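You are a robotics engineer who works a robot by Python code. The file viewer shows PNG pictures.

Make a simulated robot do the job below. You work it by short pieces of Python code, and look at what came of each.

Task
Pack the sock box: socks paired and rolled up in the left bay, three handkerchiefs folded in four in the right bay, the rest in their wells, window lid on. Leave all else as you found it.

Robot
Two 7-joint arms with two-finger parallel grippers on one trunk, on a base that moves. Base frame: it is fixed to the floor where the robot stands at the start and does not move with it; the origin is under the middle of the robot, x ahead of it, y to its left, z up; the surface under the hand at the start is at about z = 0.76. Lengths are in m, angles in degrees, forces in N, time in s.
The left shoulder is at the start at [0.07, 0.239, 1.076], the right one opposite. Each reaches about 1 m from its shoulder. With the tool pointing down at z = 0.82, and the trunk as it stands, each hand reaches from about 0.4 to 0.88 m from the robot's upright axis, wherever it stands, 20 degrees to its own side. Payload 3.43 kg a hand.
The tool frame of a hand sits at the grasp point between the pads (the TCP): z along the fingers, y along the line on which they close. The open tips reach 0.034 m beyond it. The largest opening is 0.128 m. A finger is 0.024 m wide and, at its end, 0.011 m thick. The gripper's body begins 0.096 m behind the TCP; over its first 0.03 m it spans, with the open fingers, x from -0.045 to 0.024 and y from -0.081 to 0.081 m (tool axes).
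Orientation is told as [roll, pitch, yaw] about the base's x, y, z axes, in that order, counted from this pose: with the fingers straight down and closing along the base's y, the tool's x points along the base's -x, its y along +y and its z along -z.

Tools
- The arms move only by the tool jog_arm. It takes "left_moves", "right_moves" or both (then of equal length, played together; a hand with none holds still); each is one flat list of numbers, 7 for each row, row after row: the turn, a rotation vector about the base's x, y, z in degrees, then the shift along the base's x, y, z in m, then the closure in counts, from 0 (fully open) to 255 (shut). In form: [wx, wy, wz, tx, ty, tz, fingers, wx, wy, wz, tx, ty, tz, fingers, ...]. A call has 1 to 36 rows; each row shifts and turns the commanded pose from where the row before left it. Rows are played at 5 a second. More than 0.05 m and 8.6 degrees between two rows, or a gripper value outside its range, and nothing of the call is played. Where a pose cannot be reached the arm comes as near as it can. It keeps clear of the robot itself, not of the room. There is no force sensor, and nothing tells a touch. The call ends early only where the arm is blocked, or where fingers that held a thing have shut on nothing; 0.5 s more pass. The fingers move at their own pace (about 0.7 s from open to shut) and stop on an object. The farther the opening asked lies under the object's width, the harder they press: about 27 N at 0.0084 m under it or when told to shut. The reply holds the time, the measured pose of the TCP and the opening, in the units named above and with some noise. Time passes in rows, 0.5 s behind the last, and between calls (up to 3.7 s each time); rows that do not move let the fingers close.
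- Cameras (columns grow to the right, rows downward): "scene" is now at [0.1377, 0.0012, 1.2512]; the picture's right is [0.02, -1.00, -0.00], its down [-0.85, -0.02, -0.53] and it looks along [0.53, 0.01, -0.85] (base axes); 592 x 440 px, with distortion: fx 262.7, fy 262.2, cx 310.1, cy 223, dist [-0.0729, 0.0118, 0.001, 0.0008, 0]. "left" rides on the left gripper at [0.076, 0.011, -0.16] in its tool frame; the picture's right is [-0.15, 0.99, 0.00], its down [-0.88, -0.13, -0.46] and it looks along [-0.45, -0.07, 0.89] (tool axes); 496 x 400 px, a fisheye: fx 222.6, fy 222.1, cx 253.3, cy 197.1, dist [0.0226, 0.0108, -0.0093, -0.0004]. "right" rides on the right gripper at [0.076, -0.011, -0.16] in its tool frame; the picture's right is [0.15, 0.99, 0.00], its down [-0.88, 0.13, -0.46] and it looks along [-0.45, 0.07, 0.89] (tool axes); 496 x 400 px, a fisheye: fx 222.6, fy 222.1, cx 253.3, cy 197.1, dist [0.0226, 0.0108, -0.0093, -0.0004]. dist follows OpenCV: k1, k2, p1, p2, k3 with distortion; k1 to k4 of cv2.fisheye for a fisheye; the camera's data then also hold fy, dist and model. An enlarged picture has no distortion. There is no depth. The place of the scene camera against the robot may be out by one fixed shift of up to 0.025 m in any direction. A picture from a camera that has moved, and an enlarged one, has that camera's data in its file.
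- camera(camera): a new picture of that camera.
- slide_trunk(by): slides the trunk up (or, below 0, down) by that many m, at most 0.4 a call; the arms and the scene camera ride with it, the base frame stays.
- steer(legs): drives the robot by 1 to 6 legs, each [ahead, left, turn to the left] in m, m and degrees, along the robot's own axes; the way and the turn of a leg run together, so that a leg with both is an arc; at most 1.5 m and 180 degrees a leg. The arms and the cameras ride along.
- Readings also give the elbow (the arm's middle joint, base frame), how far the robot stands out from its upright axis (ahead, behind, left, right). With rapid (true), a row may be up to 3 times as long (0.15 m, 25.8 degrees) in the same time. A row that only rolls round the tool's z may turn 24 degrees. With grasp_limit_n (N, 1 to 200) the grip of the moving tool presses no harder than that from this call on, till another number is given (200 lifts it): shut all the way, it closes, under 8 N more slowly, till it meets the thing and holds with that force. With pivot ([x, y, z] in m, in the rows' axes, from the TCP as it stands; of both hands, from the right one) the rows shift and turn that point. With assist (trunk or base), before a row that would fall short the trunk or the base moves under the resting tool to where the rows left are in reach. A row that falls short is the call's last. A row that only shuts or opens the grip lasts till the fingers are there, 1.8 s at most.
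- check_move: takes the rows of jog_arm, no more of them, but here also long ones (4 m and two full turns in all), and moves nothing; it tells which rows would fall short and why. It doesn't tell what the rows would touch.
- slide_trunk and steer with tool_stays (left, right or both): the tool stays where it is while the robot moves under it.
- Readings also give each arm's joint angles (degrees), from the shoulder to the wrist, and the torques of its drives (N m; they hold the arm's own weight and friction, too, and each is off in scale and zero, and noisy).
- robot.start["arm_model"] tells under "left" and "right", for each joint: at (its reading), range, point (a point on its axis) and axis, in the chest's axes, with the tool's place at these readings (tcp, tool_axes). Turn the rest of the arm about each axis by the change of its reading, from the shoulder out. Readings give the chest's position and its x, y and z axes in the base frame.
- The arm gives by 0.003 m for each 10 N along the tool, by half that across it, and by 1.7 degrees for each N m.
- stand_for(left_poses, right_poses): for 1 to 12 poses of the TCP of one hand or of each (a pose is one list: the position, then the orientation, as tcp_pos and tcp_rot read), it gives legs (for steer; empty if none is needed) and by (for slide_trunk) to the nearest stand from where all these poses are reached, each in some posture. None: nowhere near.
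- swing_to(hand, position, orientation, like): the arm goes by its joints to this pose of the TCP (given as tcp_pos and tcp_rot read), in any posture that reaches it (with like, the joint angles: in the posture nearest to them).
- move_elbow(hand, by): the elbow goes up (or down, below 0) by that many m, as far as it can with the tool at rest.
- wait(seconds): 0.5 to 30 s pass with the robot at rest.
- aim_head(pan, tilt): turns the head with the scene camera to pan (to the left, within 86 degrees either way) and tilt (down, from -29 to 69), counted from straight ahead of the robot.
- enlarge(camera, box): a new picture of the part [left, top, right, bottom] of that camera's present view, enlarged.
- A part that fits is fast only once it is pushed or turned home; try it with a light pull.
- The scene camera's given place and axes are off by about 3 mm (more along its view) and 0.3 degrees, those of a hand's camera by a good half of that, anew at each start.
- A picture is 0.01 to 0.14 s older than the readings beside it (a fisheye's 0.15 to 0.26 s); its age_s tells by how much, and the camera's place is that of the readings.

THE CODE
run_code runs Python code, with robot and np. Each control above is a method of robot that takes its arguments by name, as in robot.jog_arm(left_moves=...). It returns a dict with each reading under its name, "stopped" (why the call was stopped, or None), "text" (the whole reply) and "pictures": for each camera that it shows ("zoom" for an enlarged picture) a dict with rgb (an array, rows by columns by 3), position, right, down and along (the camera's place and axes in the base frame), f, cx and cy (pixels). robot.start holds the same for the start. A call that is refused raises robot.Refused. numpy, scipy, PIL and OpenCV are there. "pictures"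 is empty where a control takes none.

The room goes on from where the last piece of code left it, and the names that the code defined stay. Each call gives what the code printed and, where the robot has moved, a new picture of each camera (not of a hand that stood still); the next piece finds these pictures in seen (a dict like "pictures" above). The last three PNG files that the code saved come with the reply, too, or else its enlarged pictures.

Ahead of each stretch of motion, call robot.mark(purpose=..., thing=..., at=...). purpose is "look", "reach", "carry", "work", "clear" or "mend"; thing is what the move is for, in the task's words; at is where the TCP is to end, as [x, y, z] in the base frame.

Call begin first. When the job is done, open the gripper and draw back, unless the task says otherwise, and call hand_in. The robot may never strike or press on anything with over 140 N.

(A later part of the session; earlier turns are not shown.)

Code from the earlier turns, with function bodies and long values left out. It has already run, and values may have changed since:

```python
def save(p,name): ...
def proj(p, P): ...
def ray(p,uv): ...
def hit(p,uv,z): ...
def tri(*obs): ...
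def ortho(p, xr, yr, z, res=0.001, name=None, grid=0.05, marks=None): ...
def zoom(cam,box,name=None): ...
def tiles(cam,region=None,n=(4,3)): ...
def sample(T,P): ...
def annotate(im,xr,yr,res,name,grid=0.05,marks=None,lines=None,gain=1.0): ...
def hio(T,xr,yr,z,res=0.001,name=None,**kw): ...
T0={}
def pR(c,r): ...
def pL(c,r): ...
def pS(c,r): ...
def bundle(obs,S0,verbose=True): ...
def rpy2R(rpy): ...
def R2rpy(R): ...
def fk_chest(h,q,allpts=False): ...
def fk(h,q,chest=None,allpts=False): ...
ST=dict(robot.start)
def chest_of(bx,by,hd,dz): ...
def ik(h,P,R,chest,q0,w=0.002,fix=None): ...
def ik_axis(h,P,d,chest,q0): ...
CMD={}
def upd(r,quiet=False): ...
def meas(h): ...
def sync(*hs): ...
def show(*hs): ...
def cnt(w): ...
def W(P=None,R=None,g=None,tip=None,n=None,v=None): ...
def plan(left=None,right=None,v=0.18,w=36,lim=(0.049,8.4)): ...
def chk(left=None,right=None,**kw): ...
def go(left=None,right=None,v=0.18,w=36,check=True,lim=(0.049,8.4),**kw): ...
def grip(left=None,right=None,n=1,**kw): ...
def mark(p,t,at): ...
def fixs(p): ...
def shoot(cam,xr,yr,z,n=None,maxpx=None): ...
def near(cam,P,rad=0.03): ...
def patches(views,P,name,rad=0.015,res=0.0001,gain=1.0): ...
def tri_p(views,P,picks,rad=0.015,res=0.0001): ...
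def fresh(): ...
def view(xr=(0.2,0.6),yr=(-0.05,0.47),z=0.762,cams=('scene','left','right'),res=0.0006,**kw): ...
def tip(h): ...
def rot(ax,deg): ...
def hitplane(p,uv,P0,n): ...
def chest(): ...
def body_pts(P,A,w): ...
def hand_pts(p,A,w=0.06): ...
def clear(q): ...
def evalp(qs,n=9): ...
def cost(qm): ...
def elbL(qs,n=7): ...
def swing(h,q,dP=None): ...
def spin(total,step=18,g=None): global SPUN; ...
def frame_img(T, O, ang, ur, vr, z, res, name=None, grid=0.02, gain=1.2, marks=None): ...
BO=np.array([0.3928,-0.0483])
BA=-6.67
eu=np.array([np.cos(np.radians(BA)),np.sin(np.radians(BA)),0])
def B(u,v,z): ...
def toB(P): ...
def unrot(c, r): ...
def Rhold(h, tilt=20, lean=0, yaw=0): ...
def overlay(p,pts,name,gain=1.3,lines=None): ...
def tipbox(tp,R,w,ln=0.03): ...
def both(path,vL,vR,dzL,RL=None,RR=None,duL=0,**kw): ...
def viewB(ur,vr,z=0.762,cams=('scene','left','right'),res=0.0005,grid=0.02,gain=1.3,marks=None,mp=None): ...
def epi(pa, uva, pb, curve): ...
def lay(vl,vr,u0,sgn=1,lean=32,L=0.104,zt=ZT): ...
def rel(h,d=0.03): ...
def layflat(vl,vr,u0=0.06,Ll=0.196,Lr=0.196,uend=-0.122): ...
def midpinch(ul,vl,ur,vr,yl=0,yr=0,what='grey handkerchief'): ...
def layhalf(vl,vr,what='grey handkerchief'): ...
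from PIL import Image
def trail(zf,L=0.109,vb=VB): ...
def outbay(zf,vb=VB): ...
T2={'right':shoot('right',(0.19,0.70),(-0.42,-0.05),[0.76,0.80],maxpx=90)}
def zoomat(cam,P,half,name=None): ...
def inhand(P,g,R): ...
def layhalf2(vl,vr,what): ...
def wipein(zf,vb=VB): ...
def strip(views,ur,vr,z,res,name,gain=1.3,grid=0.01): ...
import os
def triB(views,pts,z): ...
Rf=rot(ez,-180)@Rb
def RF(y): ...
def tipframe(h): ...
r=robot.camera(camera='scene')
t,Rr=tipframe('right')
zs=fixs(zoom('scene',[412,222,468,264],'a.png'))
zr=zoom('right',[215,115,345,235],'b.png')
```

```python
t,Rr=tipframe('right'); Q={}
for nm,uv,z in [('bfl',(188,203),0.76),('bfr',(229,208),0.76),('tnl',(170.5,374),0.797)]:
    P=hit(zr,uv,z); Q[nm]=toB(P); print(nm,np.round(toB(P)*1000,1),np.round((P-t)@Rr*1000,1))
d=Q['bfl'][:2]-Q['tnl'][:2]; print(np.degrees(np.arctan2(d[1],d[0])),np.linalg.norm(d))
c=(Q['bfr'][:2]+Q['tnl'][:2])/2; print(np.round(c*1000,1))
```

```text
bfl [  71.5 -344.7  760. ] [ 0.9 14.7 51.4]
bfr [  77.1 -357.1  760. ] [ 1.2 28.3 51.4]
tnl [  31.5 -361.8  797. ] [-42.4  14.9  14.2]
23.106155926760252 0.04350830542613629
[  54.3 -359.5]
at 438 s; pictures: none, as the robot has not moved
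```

```python
g2=B(0.0543,-0.3592,0.78)
mark('reach','cedar block',g2+[0,0,0.034])
go(right=[W(tip=g2+[0,0,0.027],R=RF(23),g=0.03),W(tip=g2+[0,0,0.021],n=1)],v=0.08); show('right')
zr=zoom('right',[205,115,305,215],'a.png'); zoom('scene',[412,222,468,264],'b.png')
```

```text
3 rows: every row is in reach
right tcp [0.4055, -0.4122, 0.8351] rot [-0.2, 0.3, -163.9] err mm [ 0.5 -0.8  0.1] w 0.0296 q [22.0, 50.3, -33.1, 103.6, -126.5, 93.3, 8.8] tau [16.79, 11.36, 11.17, 6.52, 0.05, -0.18, -0.25]
t 439.2 chest [-0.0504, 0.0456, 1.3263] base [-0.0557, 0.0444, -6.5]
at 439 s; pictures: scene, right, a.png, b.png
```

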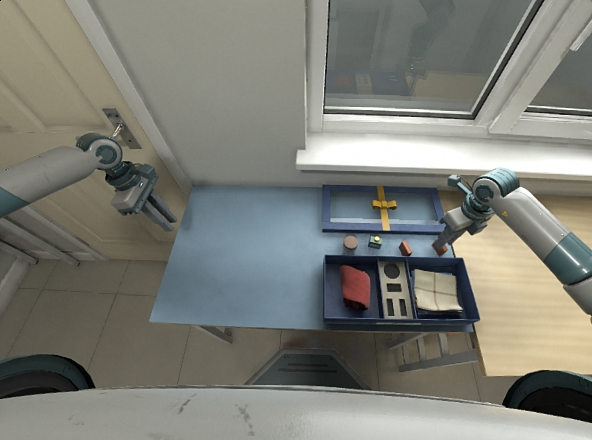

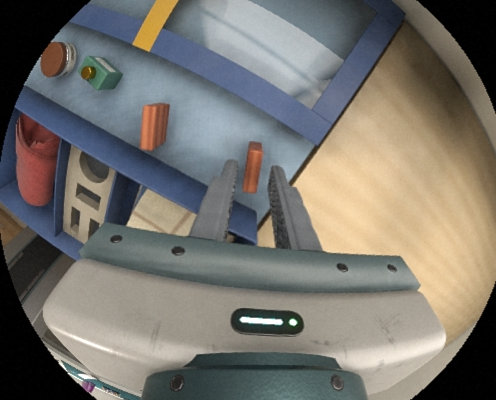

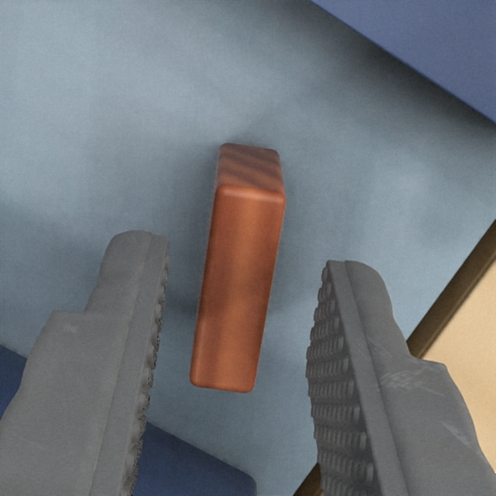

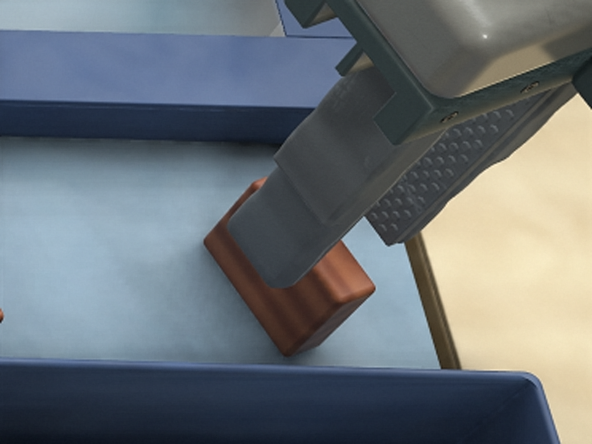

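```python
go(right=[W(tip=g2,g=0.024,n=2)],v=0.08)
grip(right=0,grasp_limit_n=15); show('right')
assert 0.009<ST['right_gripper_width']<0.016
S2=B(-0.135,-0.211,0.7945)
mark('carry','cedar block',S2+[0,0,0.034])
go(right=[W(tip=g2+[0,0,0.07]),W(tip=B(-0.02,-0.30,0.868),R=RF(13)),W(tip=B(-0.125,-0.218,0.85),R=Rf),W(tip=S2+[0,0,0.019],n=3)],v=0.16); show('right')
zr=zoom('right',[200,100,310,220],'a.png'); zs=fixs(zoom('scene',[372,275,432,325],'b.png'))
```

```text
2 rows: every row is in reach
right tcp [0.4053, -0.4121, 0.8139] rot [-0.2, 0.1, -163.9] err mm [ 0.3 -0.7 -0.1] w 0.0132 q [21.3, 49.4, -34.0, 101.2, -127.8, 91.1, 7.8] tau [15.88, 11.91, 11.05, 5.85, 0.08, -0.15, -0.22]
t 441.1 chest [-0.0507, 0.0458, 1.3263] base [-0.0557, 0.0444, -6.5]
15 rows: every row is in reach
right tcp [0.2339, -0.2426, 0.8475] rot [-0.2, 0.2, 173.4] err mm [-0.3 -0.4  0. ] w 0.0132 q [14.9, 51.0, -51.6, 138.1, -137.5, 99.3, 67.2] tau [9.96, 9.85, 7.74, 7.79, 0.05, -0.17, -0.24]
t 444.6 chest [-0.0512, 0.0459, 1.3261] base [-0.0557, 0.0444, -6.5]
at 445 s; pictures: scene, right, a.png, b.png
```

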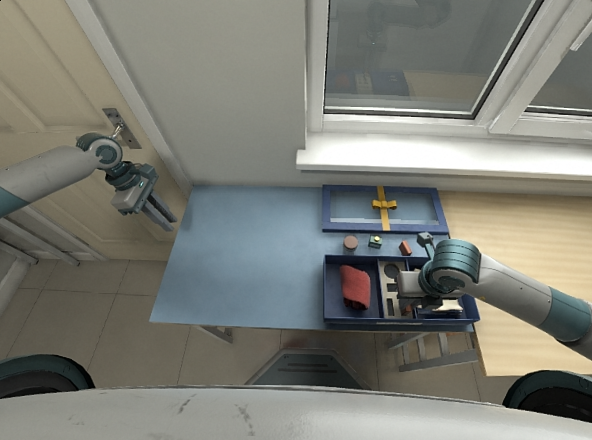

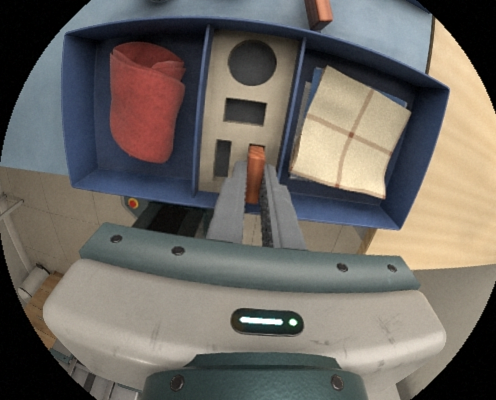

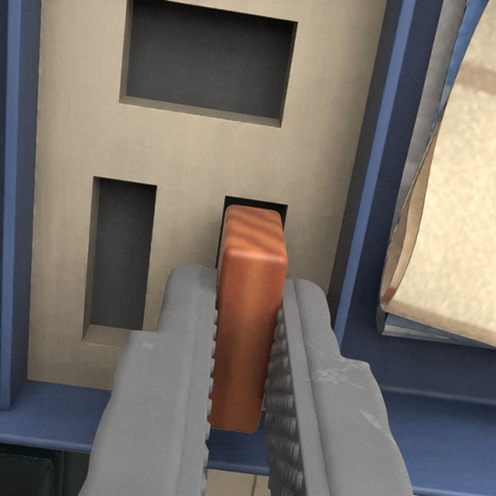

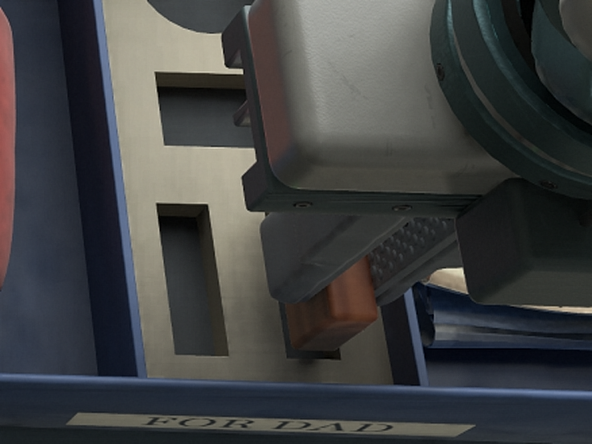

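```python
for nm,uv,z in [('slot fl',(225,196),0.788),('slot fr',(288,205),0.788),('blk fl',(226,204),0.793),('blk fr',(280,212),0.793),('blk top fl',(222,252),0.8305),('blk top fr',(287,260),0.8305),('blk top near',(235,431),0.8305),('Lslot fl',(94,177),0.788),('Lslot fr',(157,186),0.788),('Lslot nl',(82,341),0.788),('rect nl',(119,102),0.788),('rect nr',(281,127),0.788),('rect fr',(297,22),0.788)]:
    print(nm,np.round(toB(hit(zr,uv,z))*1000,1))
for nm,uv,z in [('slot nl',(287,358),0.788),('slot nr',(341,359),0.788),('blk nl',(291,350),0.793),('blk nr',(335,351),0.793)]:
    print('scene',nm,np.round(toB(hit(zs,uv,z))*1000,1))
```

```text
slot fl [-112.5 -203.6  788. ]
slot fr [-112.4 -220.   788. ]
blk fl [-113.3 -204.   793. ]
blk fr [-113.3 -217.8  793. ]
blk top fl [-114.5 -204.1  830.5]
blk top fr [-114.1 -218.1  830.5]
blk top near [-157.2 -213.1  830.5]
Lslot fl [-112.7 -169.9  788. ]
Lslot fr [-112.6 -186.   788. ]
Lslot nl [-158.4 -169.8  788. ]
rect nl [ -93.6 -174.7  788. ]
rect nr [ -93.6 -214.9  788. ]
rect fr [ -69.6 -214.6  788. ]
scene slot nl [-159.2 -204.3  788. ]
scene slot nr [-159.  -220.8  788. ]
scene blk nl [-158.  -204.2  793. ]
scene blk nr [-157.9 -217.5  793. ]
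at 445 s; pictures: none, as the robot has not moved
```

```python
S2=B(-0.1352,-0.2116,0.7945)
go(right=[W(tip=S2+[0,0,0.014],n=1),W(tip=S2,n=3)],v=0.05); show('right')
err=ST['right_tcp_pos'][2]-CMD['right'][0][2]
zoom('right',[200,100,310,220],'c.png')
assert err<0.0015
grip(right=0.0185)
g1=B(0.0432,-0.249,0.78)
mark('reach','second cedar block',g1+[0,0,0.034])
go(right=[W(tip=S2+[0,0,0.03],n=2),W(tip=B(-0.07,-0.222,0.848),R=RF(5),g=0.026),W(tip=B(0.028,-0.245,0.842),R=RF(16),g=0.03),W(tip=g1+[0,0,0.024],R=RF(17.5),n=2)],v=0.16); show('right')
zr=zoom('right',[205,115,305,215],'a.png'); zoom('scene',[372,232,442,325],'b.png')
```

```text
4 rows: every row is in reach
right tcp [0.2342, -0.2434, 0.83] rot [-0.2, 0.1, 173.4] err mm [ 0.3 -0.6  1.5] w 0.0132 q [13.7, 50.8, -52.3, 135.9, -139.4, 97.0, 65.9] tau [9.26, 9.24, 6.54, 6.96, 0.1, -0.02, -0.24]
t 445.7 chest [-0.0512, 0.046, 1.3262] base [-0.0557, 0.0444, -6.5]
11 rows: every row is in reach
right tcp [0.4069, -0.3013, 0.8372] rot [-0.1, 0.1, -169.2] err mm [ 0.1 -0.7 -0.8] w 0.0304 q [32.1, 46.4, -51.1, 110.4, -126.9, 93.7, 32.0] tau [19.05, 8.86, 11.02, 6.96, 0.07, -0.14, -0.22]
t 449.2 chest [-0.0503, 0.0458, 1.3261] base [-0.0557, 0.0444, -6.5]
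at 449 s; pictures: scene, right, c.png, a.png, b.png
```

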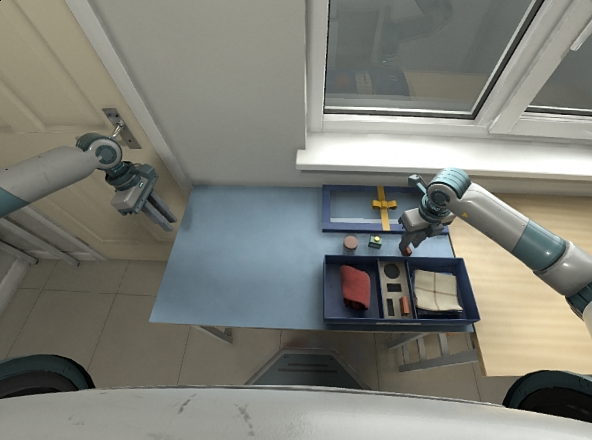

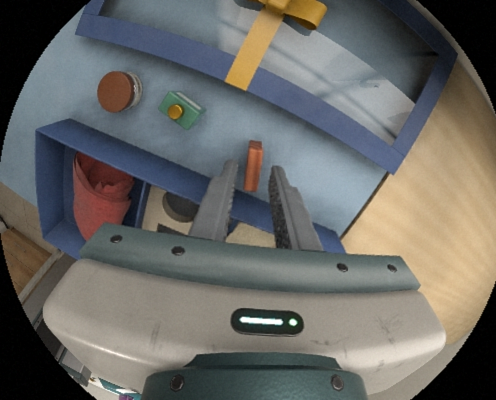

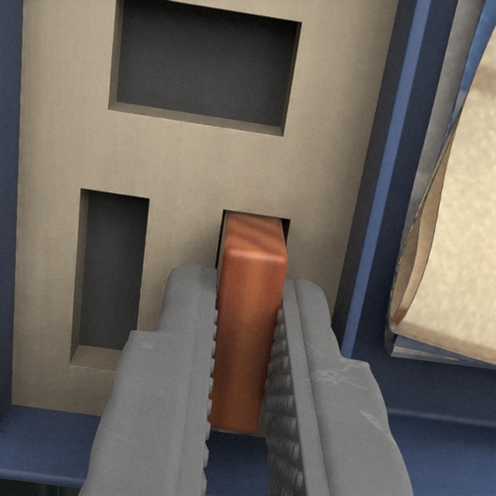

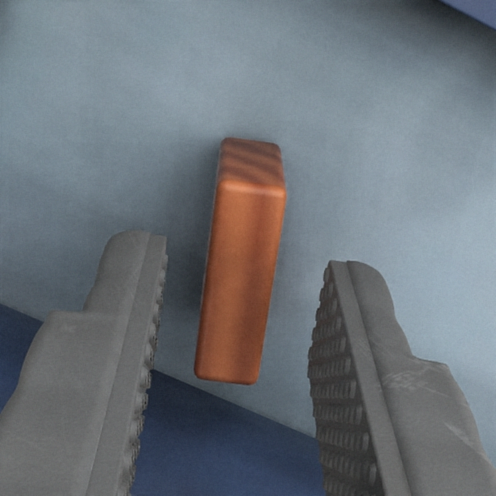

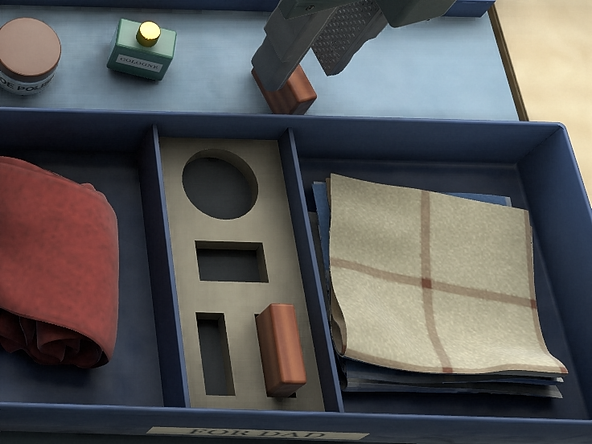

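```python
go(right=[W(tip=g1,g=0.024,n=2)],v=0.08)
grip(right=0,grasp_limit_n=15); show('right')
assert 0.009<ST['right_gripper_width']<0.016
S1=B(-0.1352,-0.1777,0.7955)
mark('carry','second cedar block',S1+[0,0,0.034])
go(right=[W(tip=g1+[0,0,0.07]),W(tip=B(-0.03,-0.215,0.868),R=RF(10)),W(tip=B(-0.127,-0.181,0.85),R=Rf),W(tip=S1+[0,0,0.018],n=3)],v=0.16); show('right')
zr=zoom('right',[200,100,310,220],'a.png'); zs=fixs(zoom('scene',[362,275,422,325],'b.png'))
```

```text
2 rows: every row is in reach
right tcp [0.407, -0.3013, 0.814] rot [0.0, 0.1, -169.2] err mm [ 0.2 -0.7 -0. ] w 0.0132 q [30.9, 45.6, -52.0, 107.9, -128.7, 91.2, 30.9] tau [18.28, 8.46, 10.08, 6.7, 0.2, 0.09, -0.18]
t 451.0 chest [-0.0505, 0.046, 1.3261] base [-0.0557, 0.0444, -6.5]
13 rows: every row is in reach
right tcp [0.2377, -0.2094, 0.8473] rot [0.0, 0.3, 173.3] err mm [-0.2 -0.3 -0.2] w 0.0132 q [23.0, 48.0, -62.2, 138.2, -138.0, 100.1, 74.7] tau [11.56, 8.05, 7.61, 7.81, 0.03, -0.15, -0.24]
t 454.1 chest [-0.051, 0.046, 1.3258] base [-0.0557, 0.0444, -6.5]
at 454 s; pictures: scene, right, a.png, b.png
```

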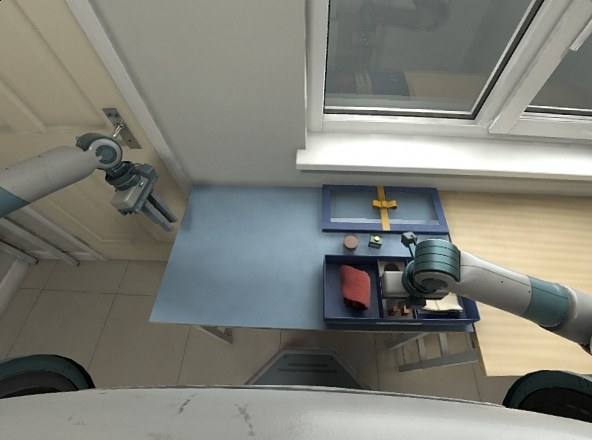

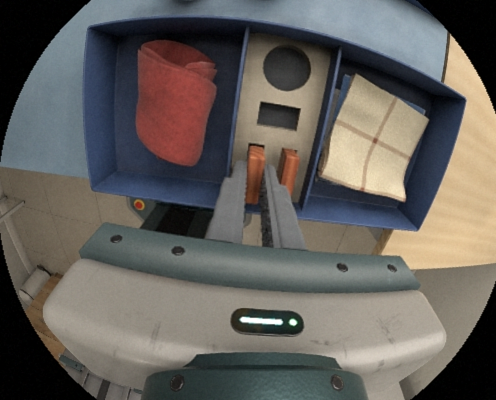

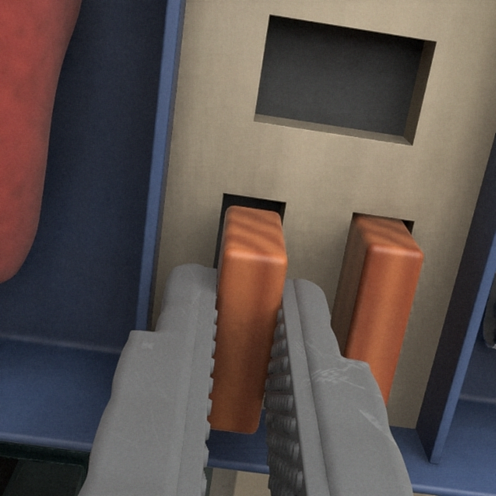

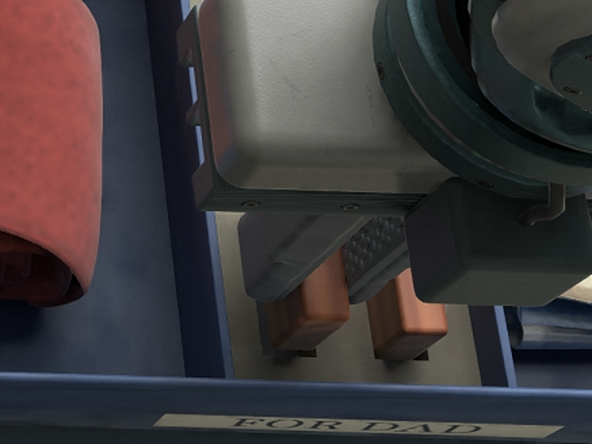

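```python
S1=B(-0.1347,-0.1778,0.7955)
go(right=[W(tip=S1+[0,0,0.013],n=1),W(tip=S1,n=3)],v=0.05); show('right')
err=ST['right_tcp_pos'][2]-CMD['right'][0][2]
zoom('right',[200,100,310,220],'c.png')
assert err<0.0015
grip(right=0.0185)
gb=B(0.0662,-0.1592,0.778)
mark('reach','cologne bottle',gb+[0,0,0.034])
go(right=[W(tip=S1+[0,0,0.03],n=2),W(tip=B(-0.06,-0.171,0.848),R=RF(-4),g=0.036),W(tip=B(0.05,-0.16,0.842),R=RF(-12),g=0.054),W(tip=gb+[0,0,0.024],R=RF(-13.7),n=2)],v=0.16); show('right')
zr=zoom('right',[195,115,315,215],'a.png'); zoom('scene',[352,222,442,325],'b.png')
```

```text
4 rows: every row is in reach
right tcp [0.2387, -0.2098, 0.8301] rot [0.0, 0.3, 173.3] err mm [ 0.3 -0.5  0.6] w 0.0132 q [21.8, 47.9, -62.9, 136.0, -139.9, 97.8, 73.4] tau [10.71, 8.72, 7.66, 7.54, 0.16, 0.07, -0.24]
t 455.2 chest [-0.051, 0.0461, 1.3258] base [-0.0557, 0.0444, -6.5]
11 rows: every row is in reach
right tcp [0.44, -0.215, 0.8363] rot [0.0, 0.2, 159.6] err mm [-0.1 -0.9  0.3] w 0.0542 q [39.4, 36.7, -59.5, 106.8, -128.6, 95.8, 71.0] tau [23.24, 6.15, 11.42, 7.18, 0.15, 0.08, -0.19]
t 459.3 chest [-0.0501, 0.0462, 1.3266] base [-0.0557, 0.0444, -6.5]
at 459 s; pictures: scene, right, c.png, a.png, b.png
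```

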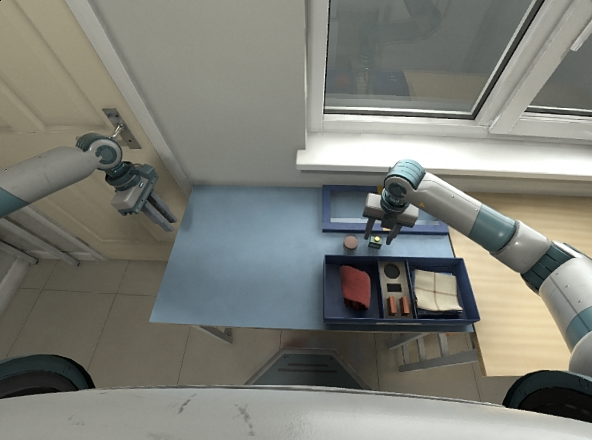

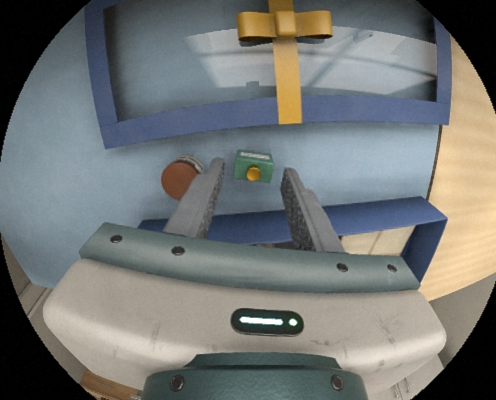

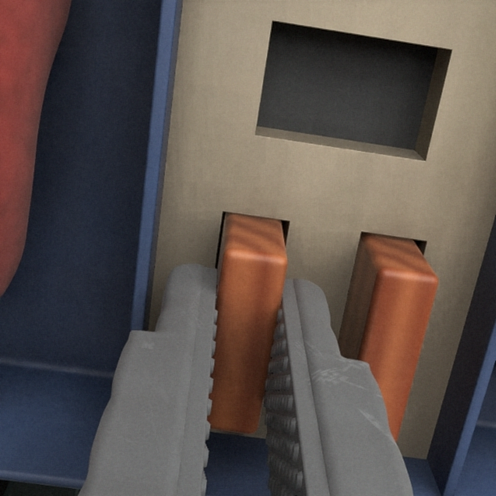

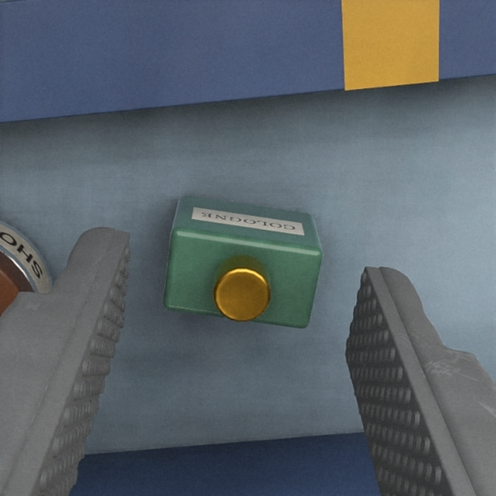

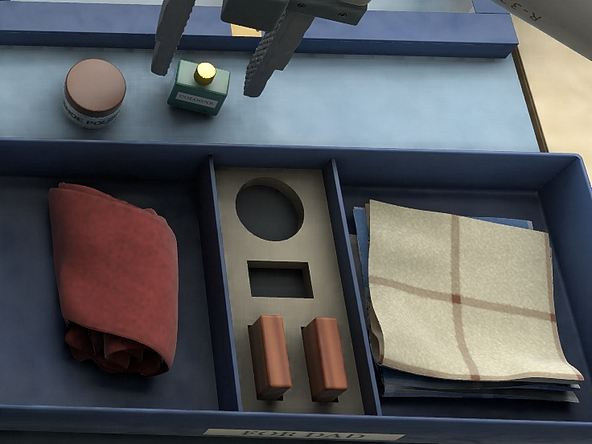

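```python
t,Rr=tipframe('right')
cs=np.array([hit(zr,uv,0.791) for uv in [(172,228),(323,251),(308,329),(163,307)]]); c=cs.mean(0)
print(np.round((cs-t)@Rr*1000,1),np.round(toB(c)*1000,1))
off=c-t; off[2]=0; assert np.linalg.norm(off)<0.003
gb=gb+off
go(right=[W(tip=gb,g=0.048,n=2)],v=0.08)
grip(right=0,grasp_limit_n=12); show('right')
assert 0.03<ST['right_gripper_width']<0.04
Q=B(-0.0813,-0.1945,0.7935)
mark('carry','cologne bottle',Q+[0,0,0.034])
go(right=[W(tip=gb+[0,0,0.068]),W(tip=B(0.0,-0.177,0.862),R=RF(-6)),W(tip=B(-0.074,-0.193,0.846),R=Rf),W(tip=Q+[0,0,0.018],n=3)],v=0.16); show('right')
zr=zoom('right',[195,100,315,220],'a.png'); zs=fixs(zoom('scene',[362,260,422,310],'b.png'))
```

```text
[[ 10.3 -18.5  11.3]
 [ 10.   19.4  11.3]
 [-11.4  19.5  11.3]
 [-10.8 -18.5  11.3]] [  65.8 -160.5  791. ]
2 rows: every row is in reach
right tcp [0.4392, -0.215, 0.8121] rot [0.2, 0.1, 159.6] err mm [-0.3 -0.6  0.1] w 0.0376 q [38.0, 36.1, -60.5, 104.2, -130.3, 93.4, 69.8] tau [23.16, 5.65, 10.94, 7.2, 0.1, 0.11, -0.18]
t 461.2 chest [-0.05, 0.0462, 1.3266] base [-0.0557, 0.0444, -6.5]
12 rows: every row is in reach
right tcp [0.2892, -0.2325, 0.8457] rot [-0.2, 0.1, 173.4] err mm [-0.3 -0.5  0.2] w 0.0376 q [29.1, 49.6, -62.4, 131.0, -132.3, 95.2, 69.7] tau [14.35, 8.97, 9.43, 7.19, 0.02, -0.15, -0.24]
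t 464.2 chest [-0.0506, 0.046, 1.3266] base [-0.0557, 0.0444, -6.5]
at 464 s; pictures: scene, right, a.png, b.png
```

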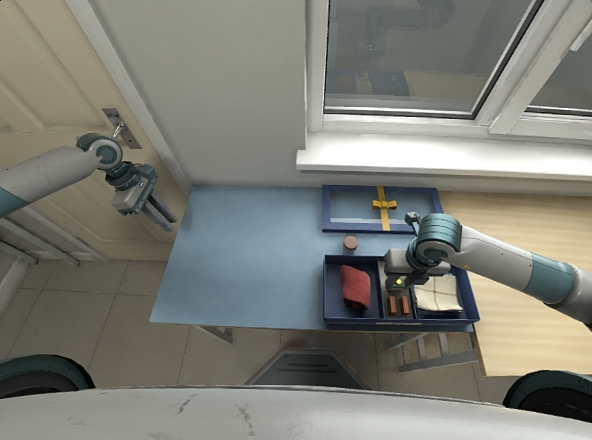

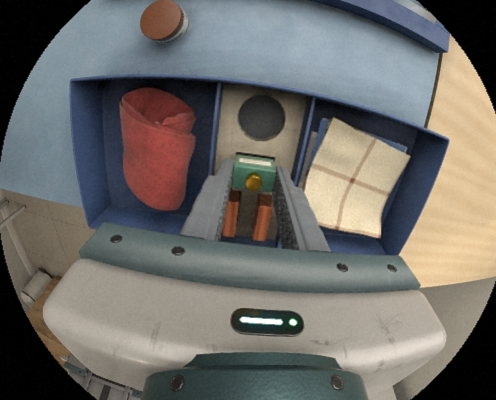

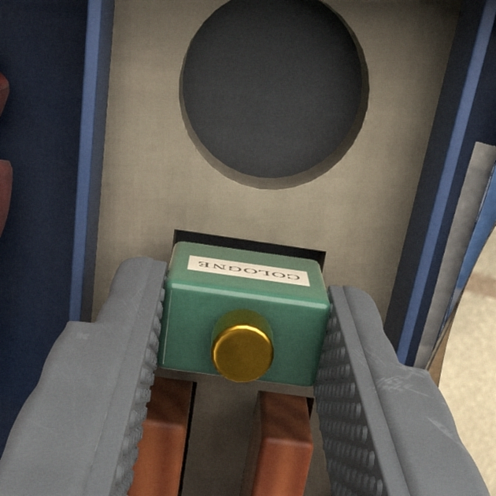

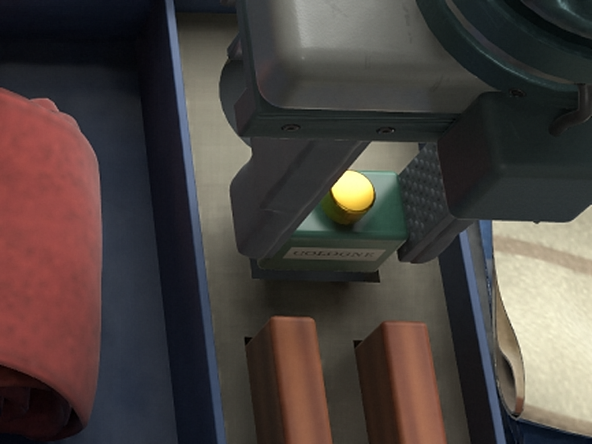

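```python
for nm,uv,z in [('well fl',(174,229),0.788),('well fr',(326,251),0.788),('bot fl',(176,240),0.793),('bot fr',(320,261),0.793),('top fl',(167,280),0.8245),('top fr',(331,304),0.8245),('top nl',(158,367),0.8245),('top nr',(315,387),0.8245),('round l',(179,90),0.788),('round r',(369,100),0.788),('round n',(268,190),0.788)]:
    print(nm,np.round(toB(hit(zr,uv,z))*1000,1))
```

```text
well fl [ -68.6 -174.9  788. ]
well fr [ -68.4 -215.5  788. ]
bot fl [ -69.9 -175.9  793. ]
bot fr [ -69.9 -213.7  793. ]
top fl [ -70.  -176.2  824.5]
top fr [ -70.1 -213.8  824.5]
top nl [ -91.7 -176.4  824.5]
top nr [ -91.3 -214.1  824.5]
round l [ -34.1 -172.2  788. ]
round r [ -29.5 -218.5  788. ]
round n [ -54.8 -197.6  788. ]
at 464 s; pictures: none, as the robot has not moved
```

```python
go(right=[W(tip=Q+[0,0,0.013],n=1),W(tip=Q,n=3)],v=0.05); show('right')
err=ST['right_tcp_pos'][2]-CMD['right'][0][2]
zoom('right',[195,100,315,220],'c.png')
assert err<0.0015
grip(right=0.043)
gt=B(0.059,-0.0812,0.776)
mark('reach','shoe-polish tin',gt+[0,0,0.034])
go(right=[W(tip=Q+[0,0,0.035],n=2),W(tip=B(-0.02,-0.15,0.85),g=0.05),W(tip=B(0.048,-0.09,0.838),g=0.06),W(tip=gt+[0,0,0.022],n=2)],v=0.16); show('right')
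zr=zoom('right',[195,115,315,215],'a.png'); zoom('scene',[332,222,442,325],'b.png')
```

```text
4 rows: every row is in reach
right tcp [0.2894, -0.233, 0.8281] rot [-0.2, 0.2, 173.4] err mm [-0.1 -1.   0.6] w 0.0376 q [27.8, 49.2, -63.1, 128.9, -134.1, 93.2, 68.6] tau [14.1, 8.2, 8.82, 6.91, -0.03, 0.05, -0.2]
t 465.5 chest [-0.0509, 0.0461, 1.3267] base [-0.0557, 0.0444, -6.5]
10 rows: every row is in reach
right tcp [0.4415, -0.1362, 0.832] rot [0.1, 0.2, 173.4] err mm [-0.5 -0.4 -0. ] w 0.0604 q [42.9, 29.0, -66.5, 105.3, -129.9, 96.6, 65.3] tau [23.4, 3.67, 10.73, 6.71, 0.06, -0.15, -0.21]
t 468.9 chest [-0.0499, 0.0466, 1.327] base [-0.0557, 0.0444, -6.5]
at 469 s; pictures: scene, right, c.png, a.png, b.png
```

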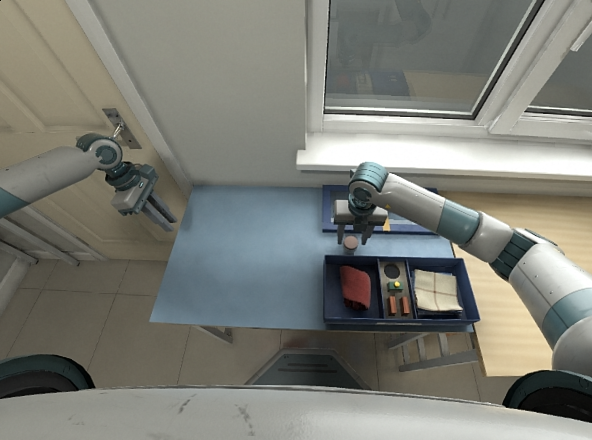

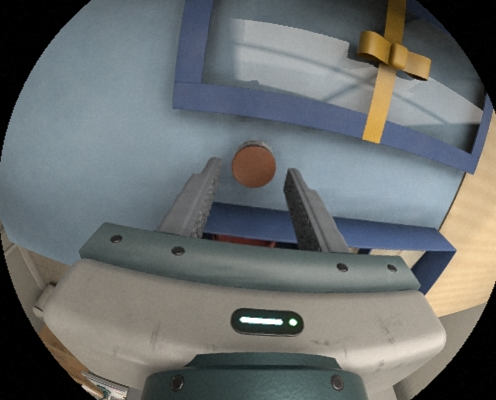

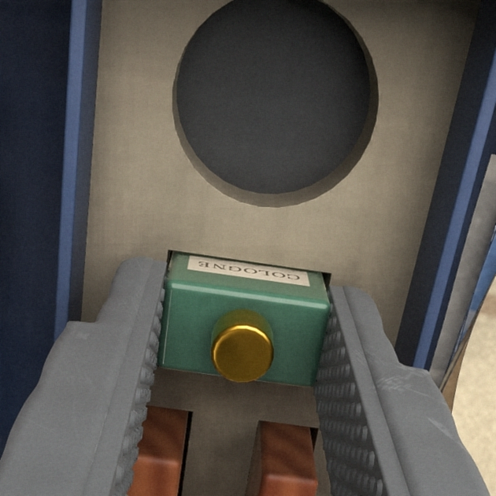

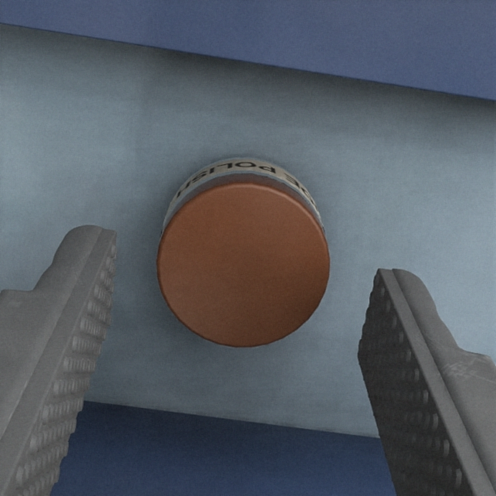

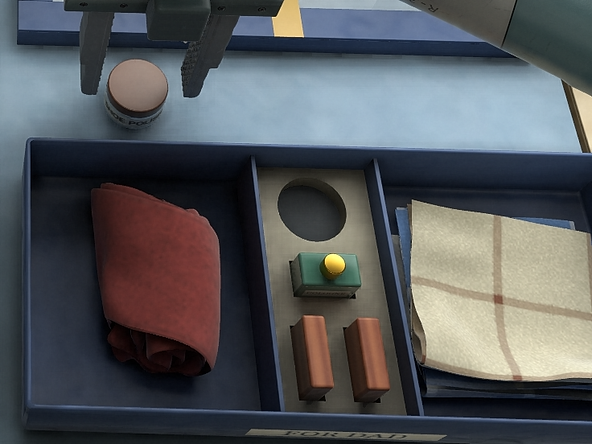

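```python
T5={'right':shoot('right',(0.44,0.70),(-0.50,-0.04),[0.76,0.81],maxpx=90)}
t,Rr=tipframe('right')
def circ(P):
    P=np.array(P); A=np.c_[2*P[:,:2],np.ones(len(P))]; s=np.linalg.lstsq(A,(P[:,:2]**2).sum(1),rcond=None)[0]; return np.r_[s[:2],P[0,2]],np.sqrt(s[2]+s[0]**2+s[1]**2)
c,r_=circ([hit(zr,uv,0.787) for uv in [(157,262),(330,265),(245,181),(243,347)]]); print(np.round(toB(c)*1000,1),r_)
off=c-t; off[2]=0; print(off*1000); assert np.linalg.norm(off)<0.003
gt=gt+off
go(right=[W(tip=gt,g=0.054,n=2)],v=0.08)
grip(right=0,grasp_limit_n=12); show('right')
assert 0.038<ST['right_gripper_width']<0.046
Q=B(-0.0322,-0.1946,0.7915)
mark('carry','shoe-polish tin',Q+[0,0,0.034])
go(right=[W(tip=gt+[0,0,0.068]),W(tip=B(0.02,-0.135,0.858)),W(tip=B(-0.028,-0.189,0.846)),W(tip=Q+[0,0,0.018],n=3)],v=0.16); show('right')
zr=zoom('right',[195,105,315,225],'a.png'); zs=fixs(zoom('scene',[362,245,422,295],'b.png'))
```

```text
[ 61.6 -81.8 787. ] 0.021803911924249623
[ 2.917 -0.429  0.   ]
2 rows: every row is in reach
right tcp [0.4443, -0.137, 0.8102] rot [-0.2, 0.4, 173.3] err mm [-0.6 -0.8  0.2] w 0.0428 q [41.8, 28.7, -67.1, 102.6, -131.4, 93.7, 63.8] tau [22.71, 4.02, 10.02, 6.31, 0.17, 0.3, -0.24]
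t 471.2 chest [-0.0502, 0.0467, 1.327] base [-0.0557, 0.0444, -6.5]
12 rows: every row is in reach
right tcp [0.3376, -0.2385, 0.8437] rot [-0.2, 0.3, 173.4] err mm [-0.6 -0.7  0.2] w 0.0428 q [34.2, 47.8, -63.2, 123.8, -129.2, 93.4, 66.0] tau [17.02, 8.46, 10.32, 6.73, 0.06, -0.16, -0.21]
t 474.2 chest [-0.0505, 0.046, 1.327] base [-0.0557, 0.0444, -6.5]
at 474 s; pictures: scene, right, a.png, b.png
```

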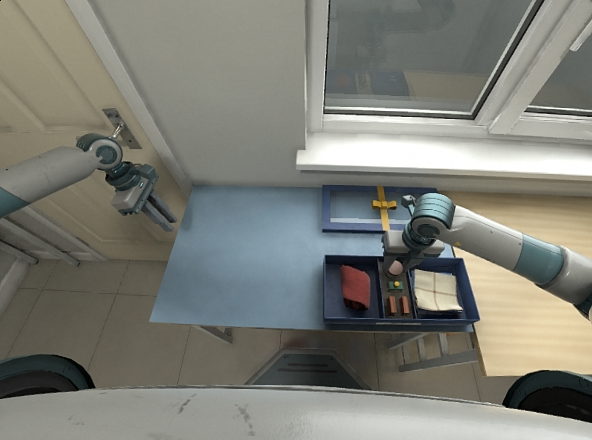

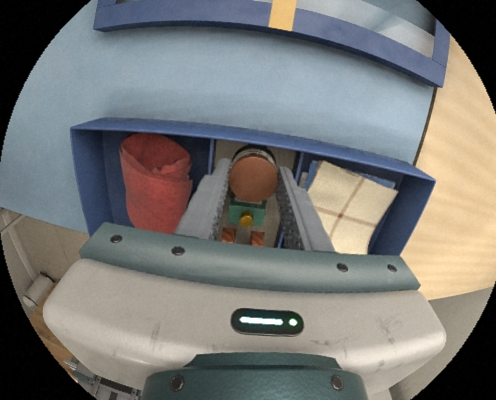

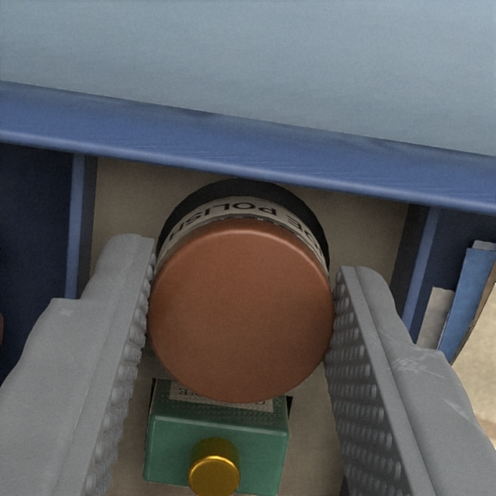

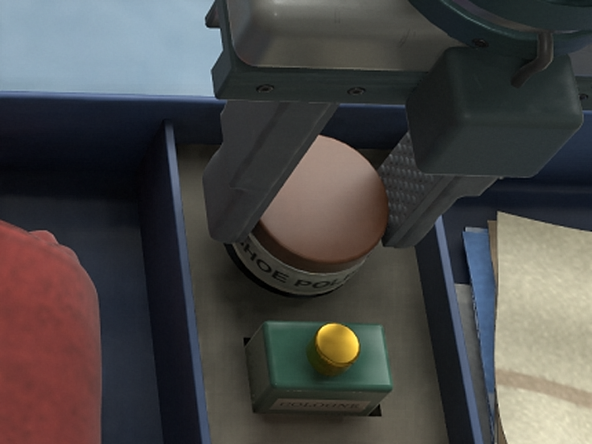

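```python
for zt in (0.8205,0.822):
    c,r_=circ([hit(zr,uv,zt) for uv in [(147,312),(335,316),(243,220),(241,403)]]); print('top',zt,np.round(toB(c)*1000,1),round(r_,4))
print('bottom far',np.round(toB(hit(zr,(246,196),0.793))*1000,1),'rim far',np.round(toB(hit(zr,(248,177),0.788))*1000,1))
print('rim',[np.round(toB(hit(zr,uv,0.788))*1000,1) for uv in [(163,226),(200,187),(292,192),(327,246)]])
c,r_=circ([hit(zr,uv,0.788) for uv in [(163,226),(200,187),(248,177),(292,192),(327,246)]]); print('well',np.round(toB(c)*1000,1),round(r_,4))
print('scene bottom near',np.round(toB(hit(zs,(305,290),0.793))*1000,1),'rim near',np.round(toB(hit(zs,(300,296),0.788))*1000,1))
zoom('scene',[380,262,410,285],'a.png')
```

```text
top 0.8205 [ -33.3 -195.3  820.5] 0.0224
top 0.822 [ -32.7 -195.2  822. ] 0.0222
bottom far [ -12.1 -193.3  793. ] rim far [  -8.5 -193.3  788. ]
rim [array([ -24.4, -173.3,  788. ]), array([ -12.8, -181.6,  788. ]), array([ -10.6, -205. ,  788. ]), array([ -23.3, -216.7,  788. ])]
well [ -31.3 -195.2  788. ] 0.0229
scene bottom near [ -55.  -195.6  793. ] rim near [ -55.2 -195.4  788. ]
at 474 s; pictures: a.png
```

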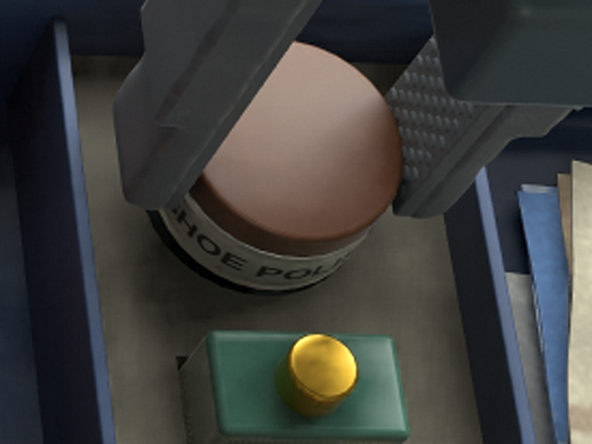

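```python
Q=B(-0.0305,-0.1946,0.7915)
go(right=[W(tip=Q+[0,0,0.015],n=1),W(tip=Q,n=3)],v=0.05); show('right')
zoom('right',[195,105,315,225],'c.png')
frame_img(T5['right'],BO,BA,(0.08,0.32),(-0.43,0.03),0.78,0.0004,'a.png',grid=0.02,gain=1.4)
frame_img(T2['right'],BO,BA,(0.08,0.32),(-0.43,0.03),0.78,0.0004,'b.png',grid=0.02,gain=1.4);
```

```text
4 rows: every row is in reach
right tcp [0.339, -0.239, 0.8261] rot [-0.3, 0.3, 173.4] err mm [-0.9 -1.   0.6] w 0.0428 q [33.0, 47.3, -63.8, 121.6, -130.6, 91.4, 64.8] tau [16.14, 8.5, 10.16, 6.46, 0.09, 0.12, -0.21]
t 475.5 chest [-0.0506, 0.0461, 1.327] base [-0.0557, 0.0444, -6.5]
at 476 s; pictures: scene, right, c.png, a.png, b.png
```

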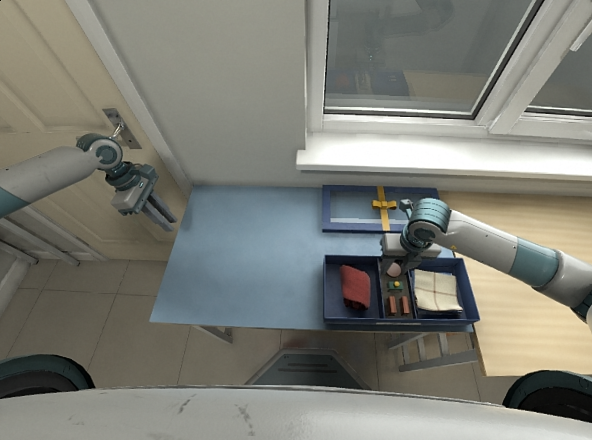

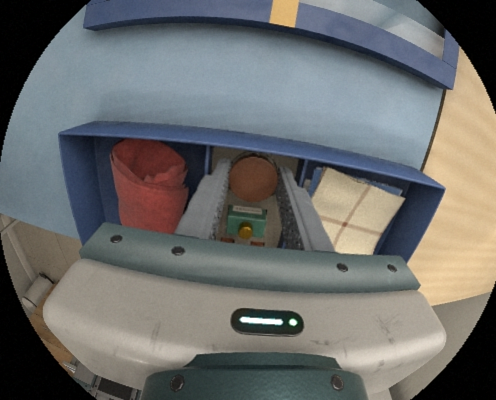

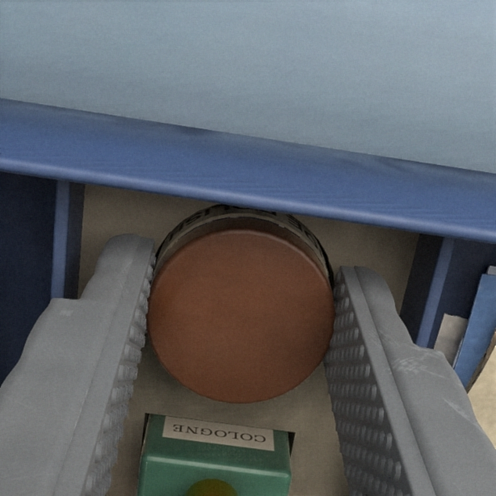

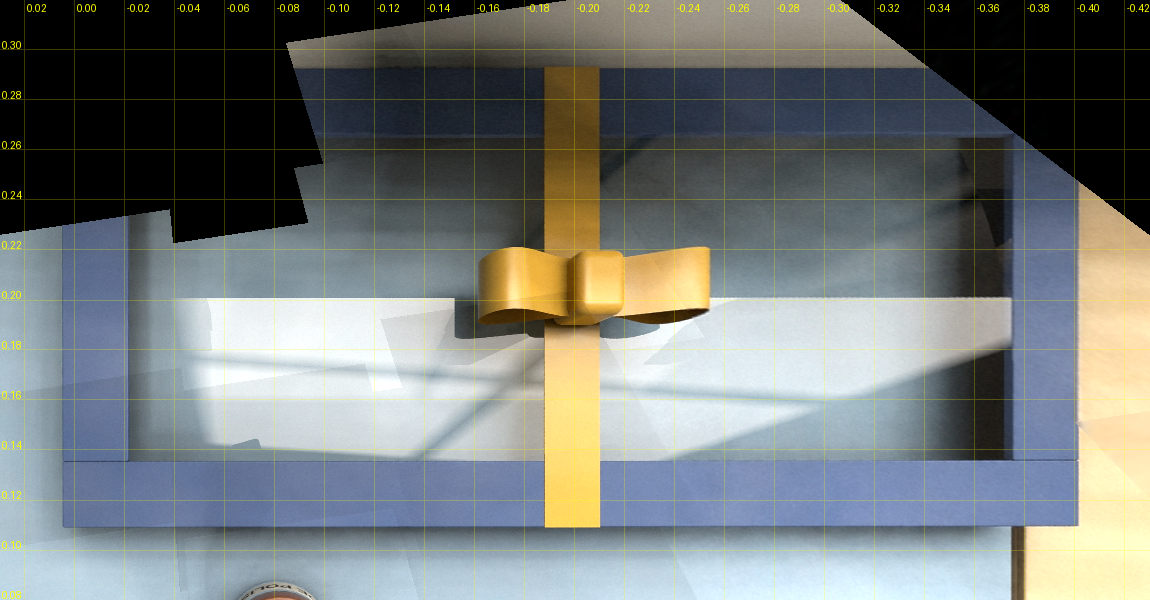

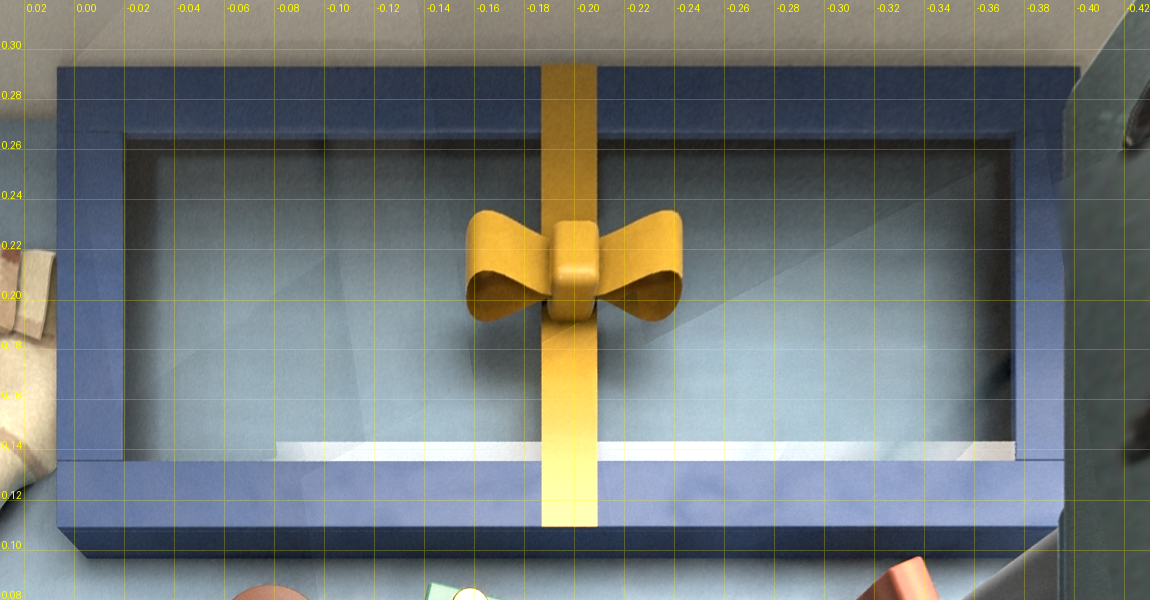

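```python
zs=fixs(zoom('scene',[285,130,445,250],'a.png'))
zoom('scene',[362,186,408,222],'b.png')
ims=[]
for T in (T2['right'],T5['right'],T0['right']):
    frame_img(T,BO,BA,(0.16,0.24),(-0.255,-0.145),0.796,0.00028,'tmp.png',grid=0.01,gain=1.2); ims.append(np.array(Image.open('tmp.png').convert('RGB')))
Image.fromarray(np.concatenate(ims,1)).save('c.png'); os.remove('tmp.png')
```

```text
at 476 s; pictures: a.png, b.png, c.png
```

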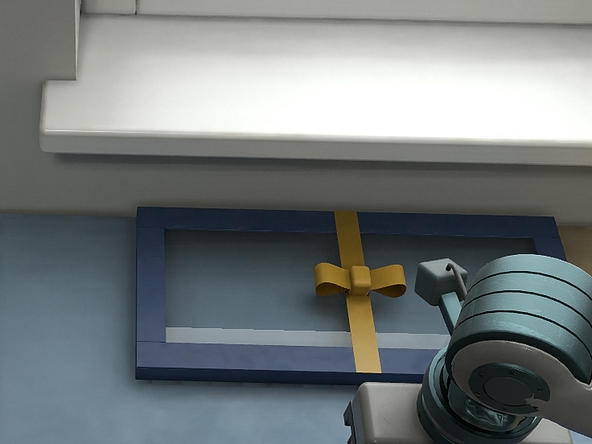

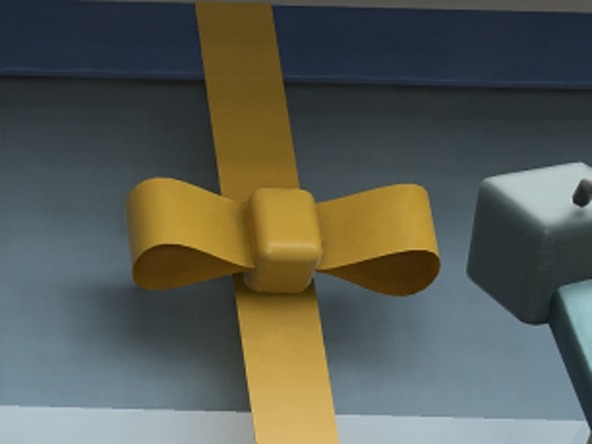

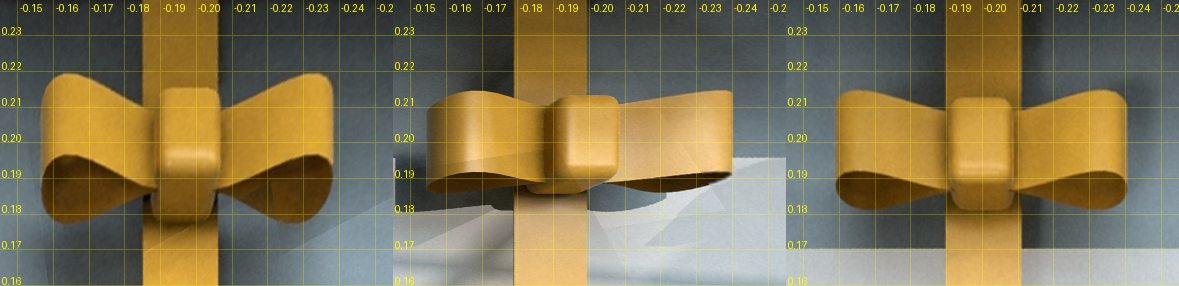

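```python
def hitU(p,uv,u):
    o=p['position']; d=ray(p,uv); s=(u-toB(o)[0])/(d@eu); return o+s*d
J=toB(hitU(zs,(47,80),0.295)); print('junction',np.round(J,3))
F=toB(hit(zs,(41,131),J[2])); print('front top',np.round(F,3), np.round(toB(hit(zs,(500,141),J[2])),3))
print('front bottom',np.round(toB(hitU(zs,(41,151),F[0])),3))
print('table-wall',np.round(toB(hit(zs,(60,213),0.76)),3))
for uv in [(138,207),(554,217),(135,367)]: print(np.round(toB(hit(zs,uv,0.78)),4))
print(np.round(toB(hit(zs,(135,379),0.76)),4))
```

```text
junction [0.295 0.088 0.938]
front top [0.235 0.089 0.938] [ 0.235 -0.283  0.938]
front bottom [0.235 0.09  0.915]
table-wall [0.299 0.081 0.76 ]
[0.293 0.003 0.78 ]
[ 0.292 -0.405  0.78 ]
[0.108 0.006 0.78 ]
[0.108 0.005 0.76 ]
at 476 s; pictures: none, as the robot has not moved
```

```python
mark('clear','shoe-polish tin',Q+[0,0,0.08])
grip(right=0.048)
RL=Rhold('right',0)
pp=B(0.1225,-0.1985,0.7785)
mark('reach','window lid',pp+[0,0,0.034])
go(right=[W(tip=Q+[0,0,0.04],n=2),W(tip=B(0.03,-0.197,0.85),R=RF(35),g=0.03),W(tip=B(0.11,-0.1985,0.825),R=RF(80),g=0.004),W(tip=pp+[0,0,0.012],R=RL,g=0.0,n=2)],v=0.16,w=42,grasp_limit_n=15); show('right')
zoom('scene',[315,175,490,335],'a.png'); zoom('right',[130,20,400,230],'b.png')
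```

```text
15 rows: every row is in reach
right tcp [0.491, -0.2607, 0.8243] rot [0.0, 0.1, -96.8] err mm [-0.4 -1.  -0.2] w 0.0 q [52.6, 40.2, -75.2, 95.1, -118.9, 82.1, -36.5] tau [25.41, 5.54, 12.28, 5.87, 0.08, -0.07, -0.15]
t 479.7 chest [-0.0499, 0.046, 1.327] base [-0.0557, 0.0444, -6.5]
at 480 s; pictures: scene, right, a.png, b.png
```

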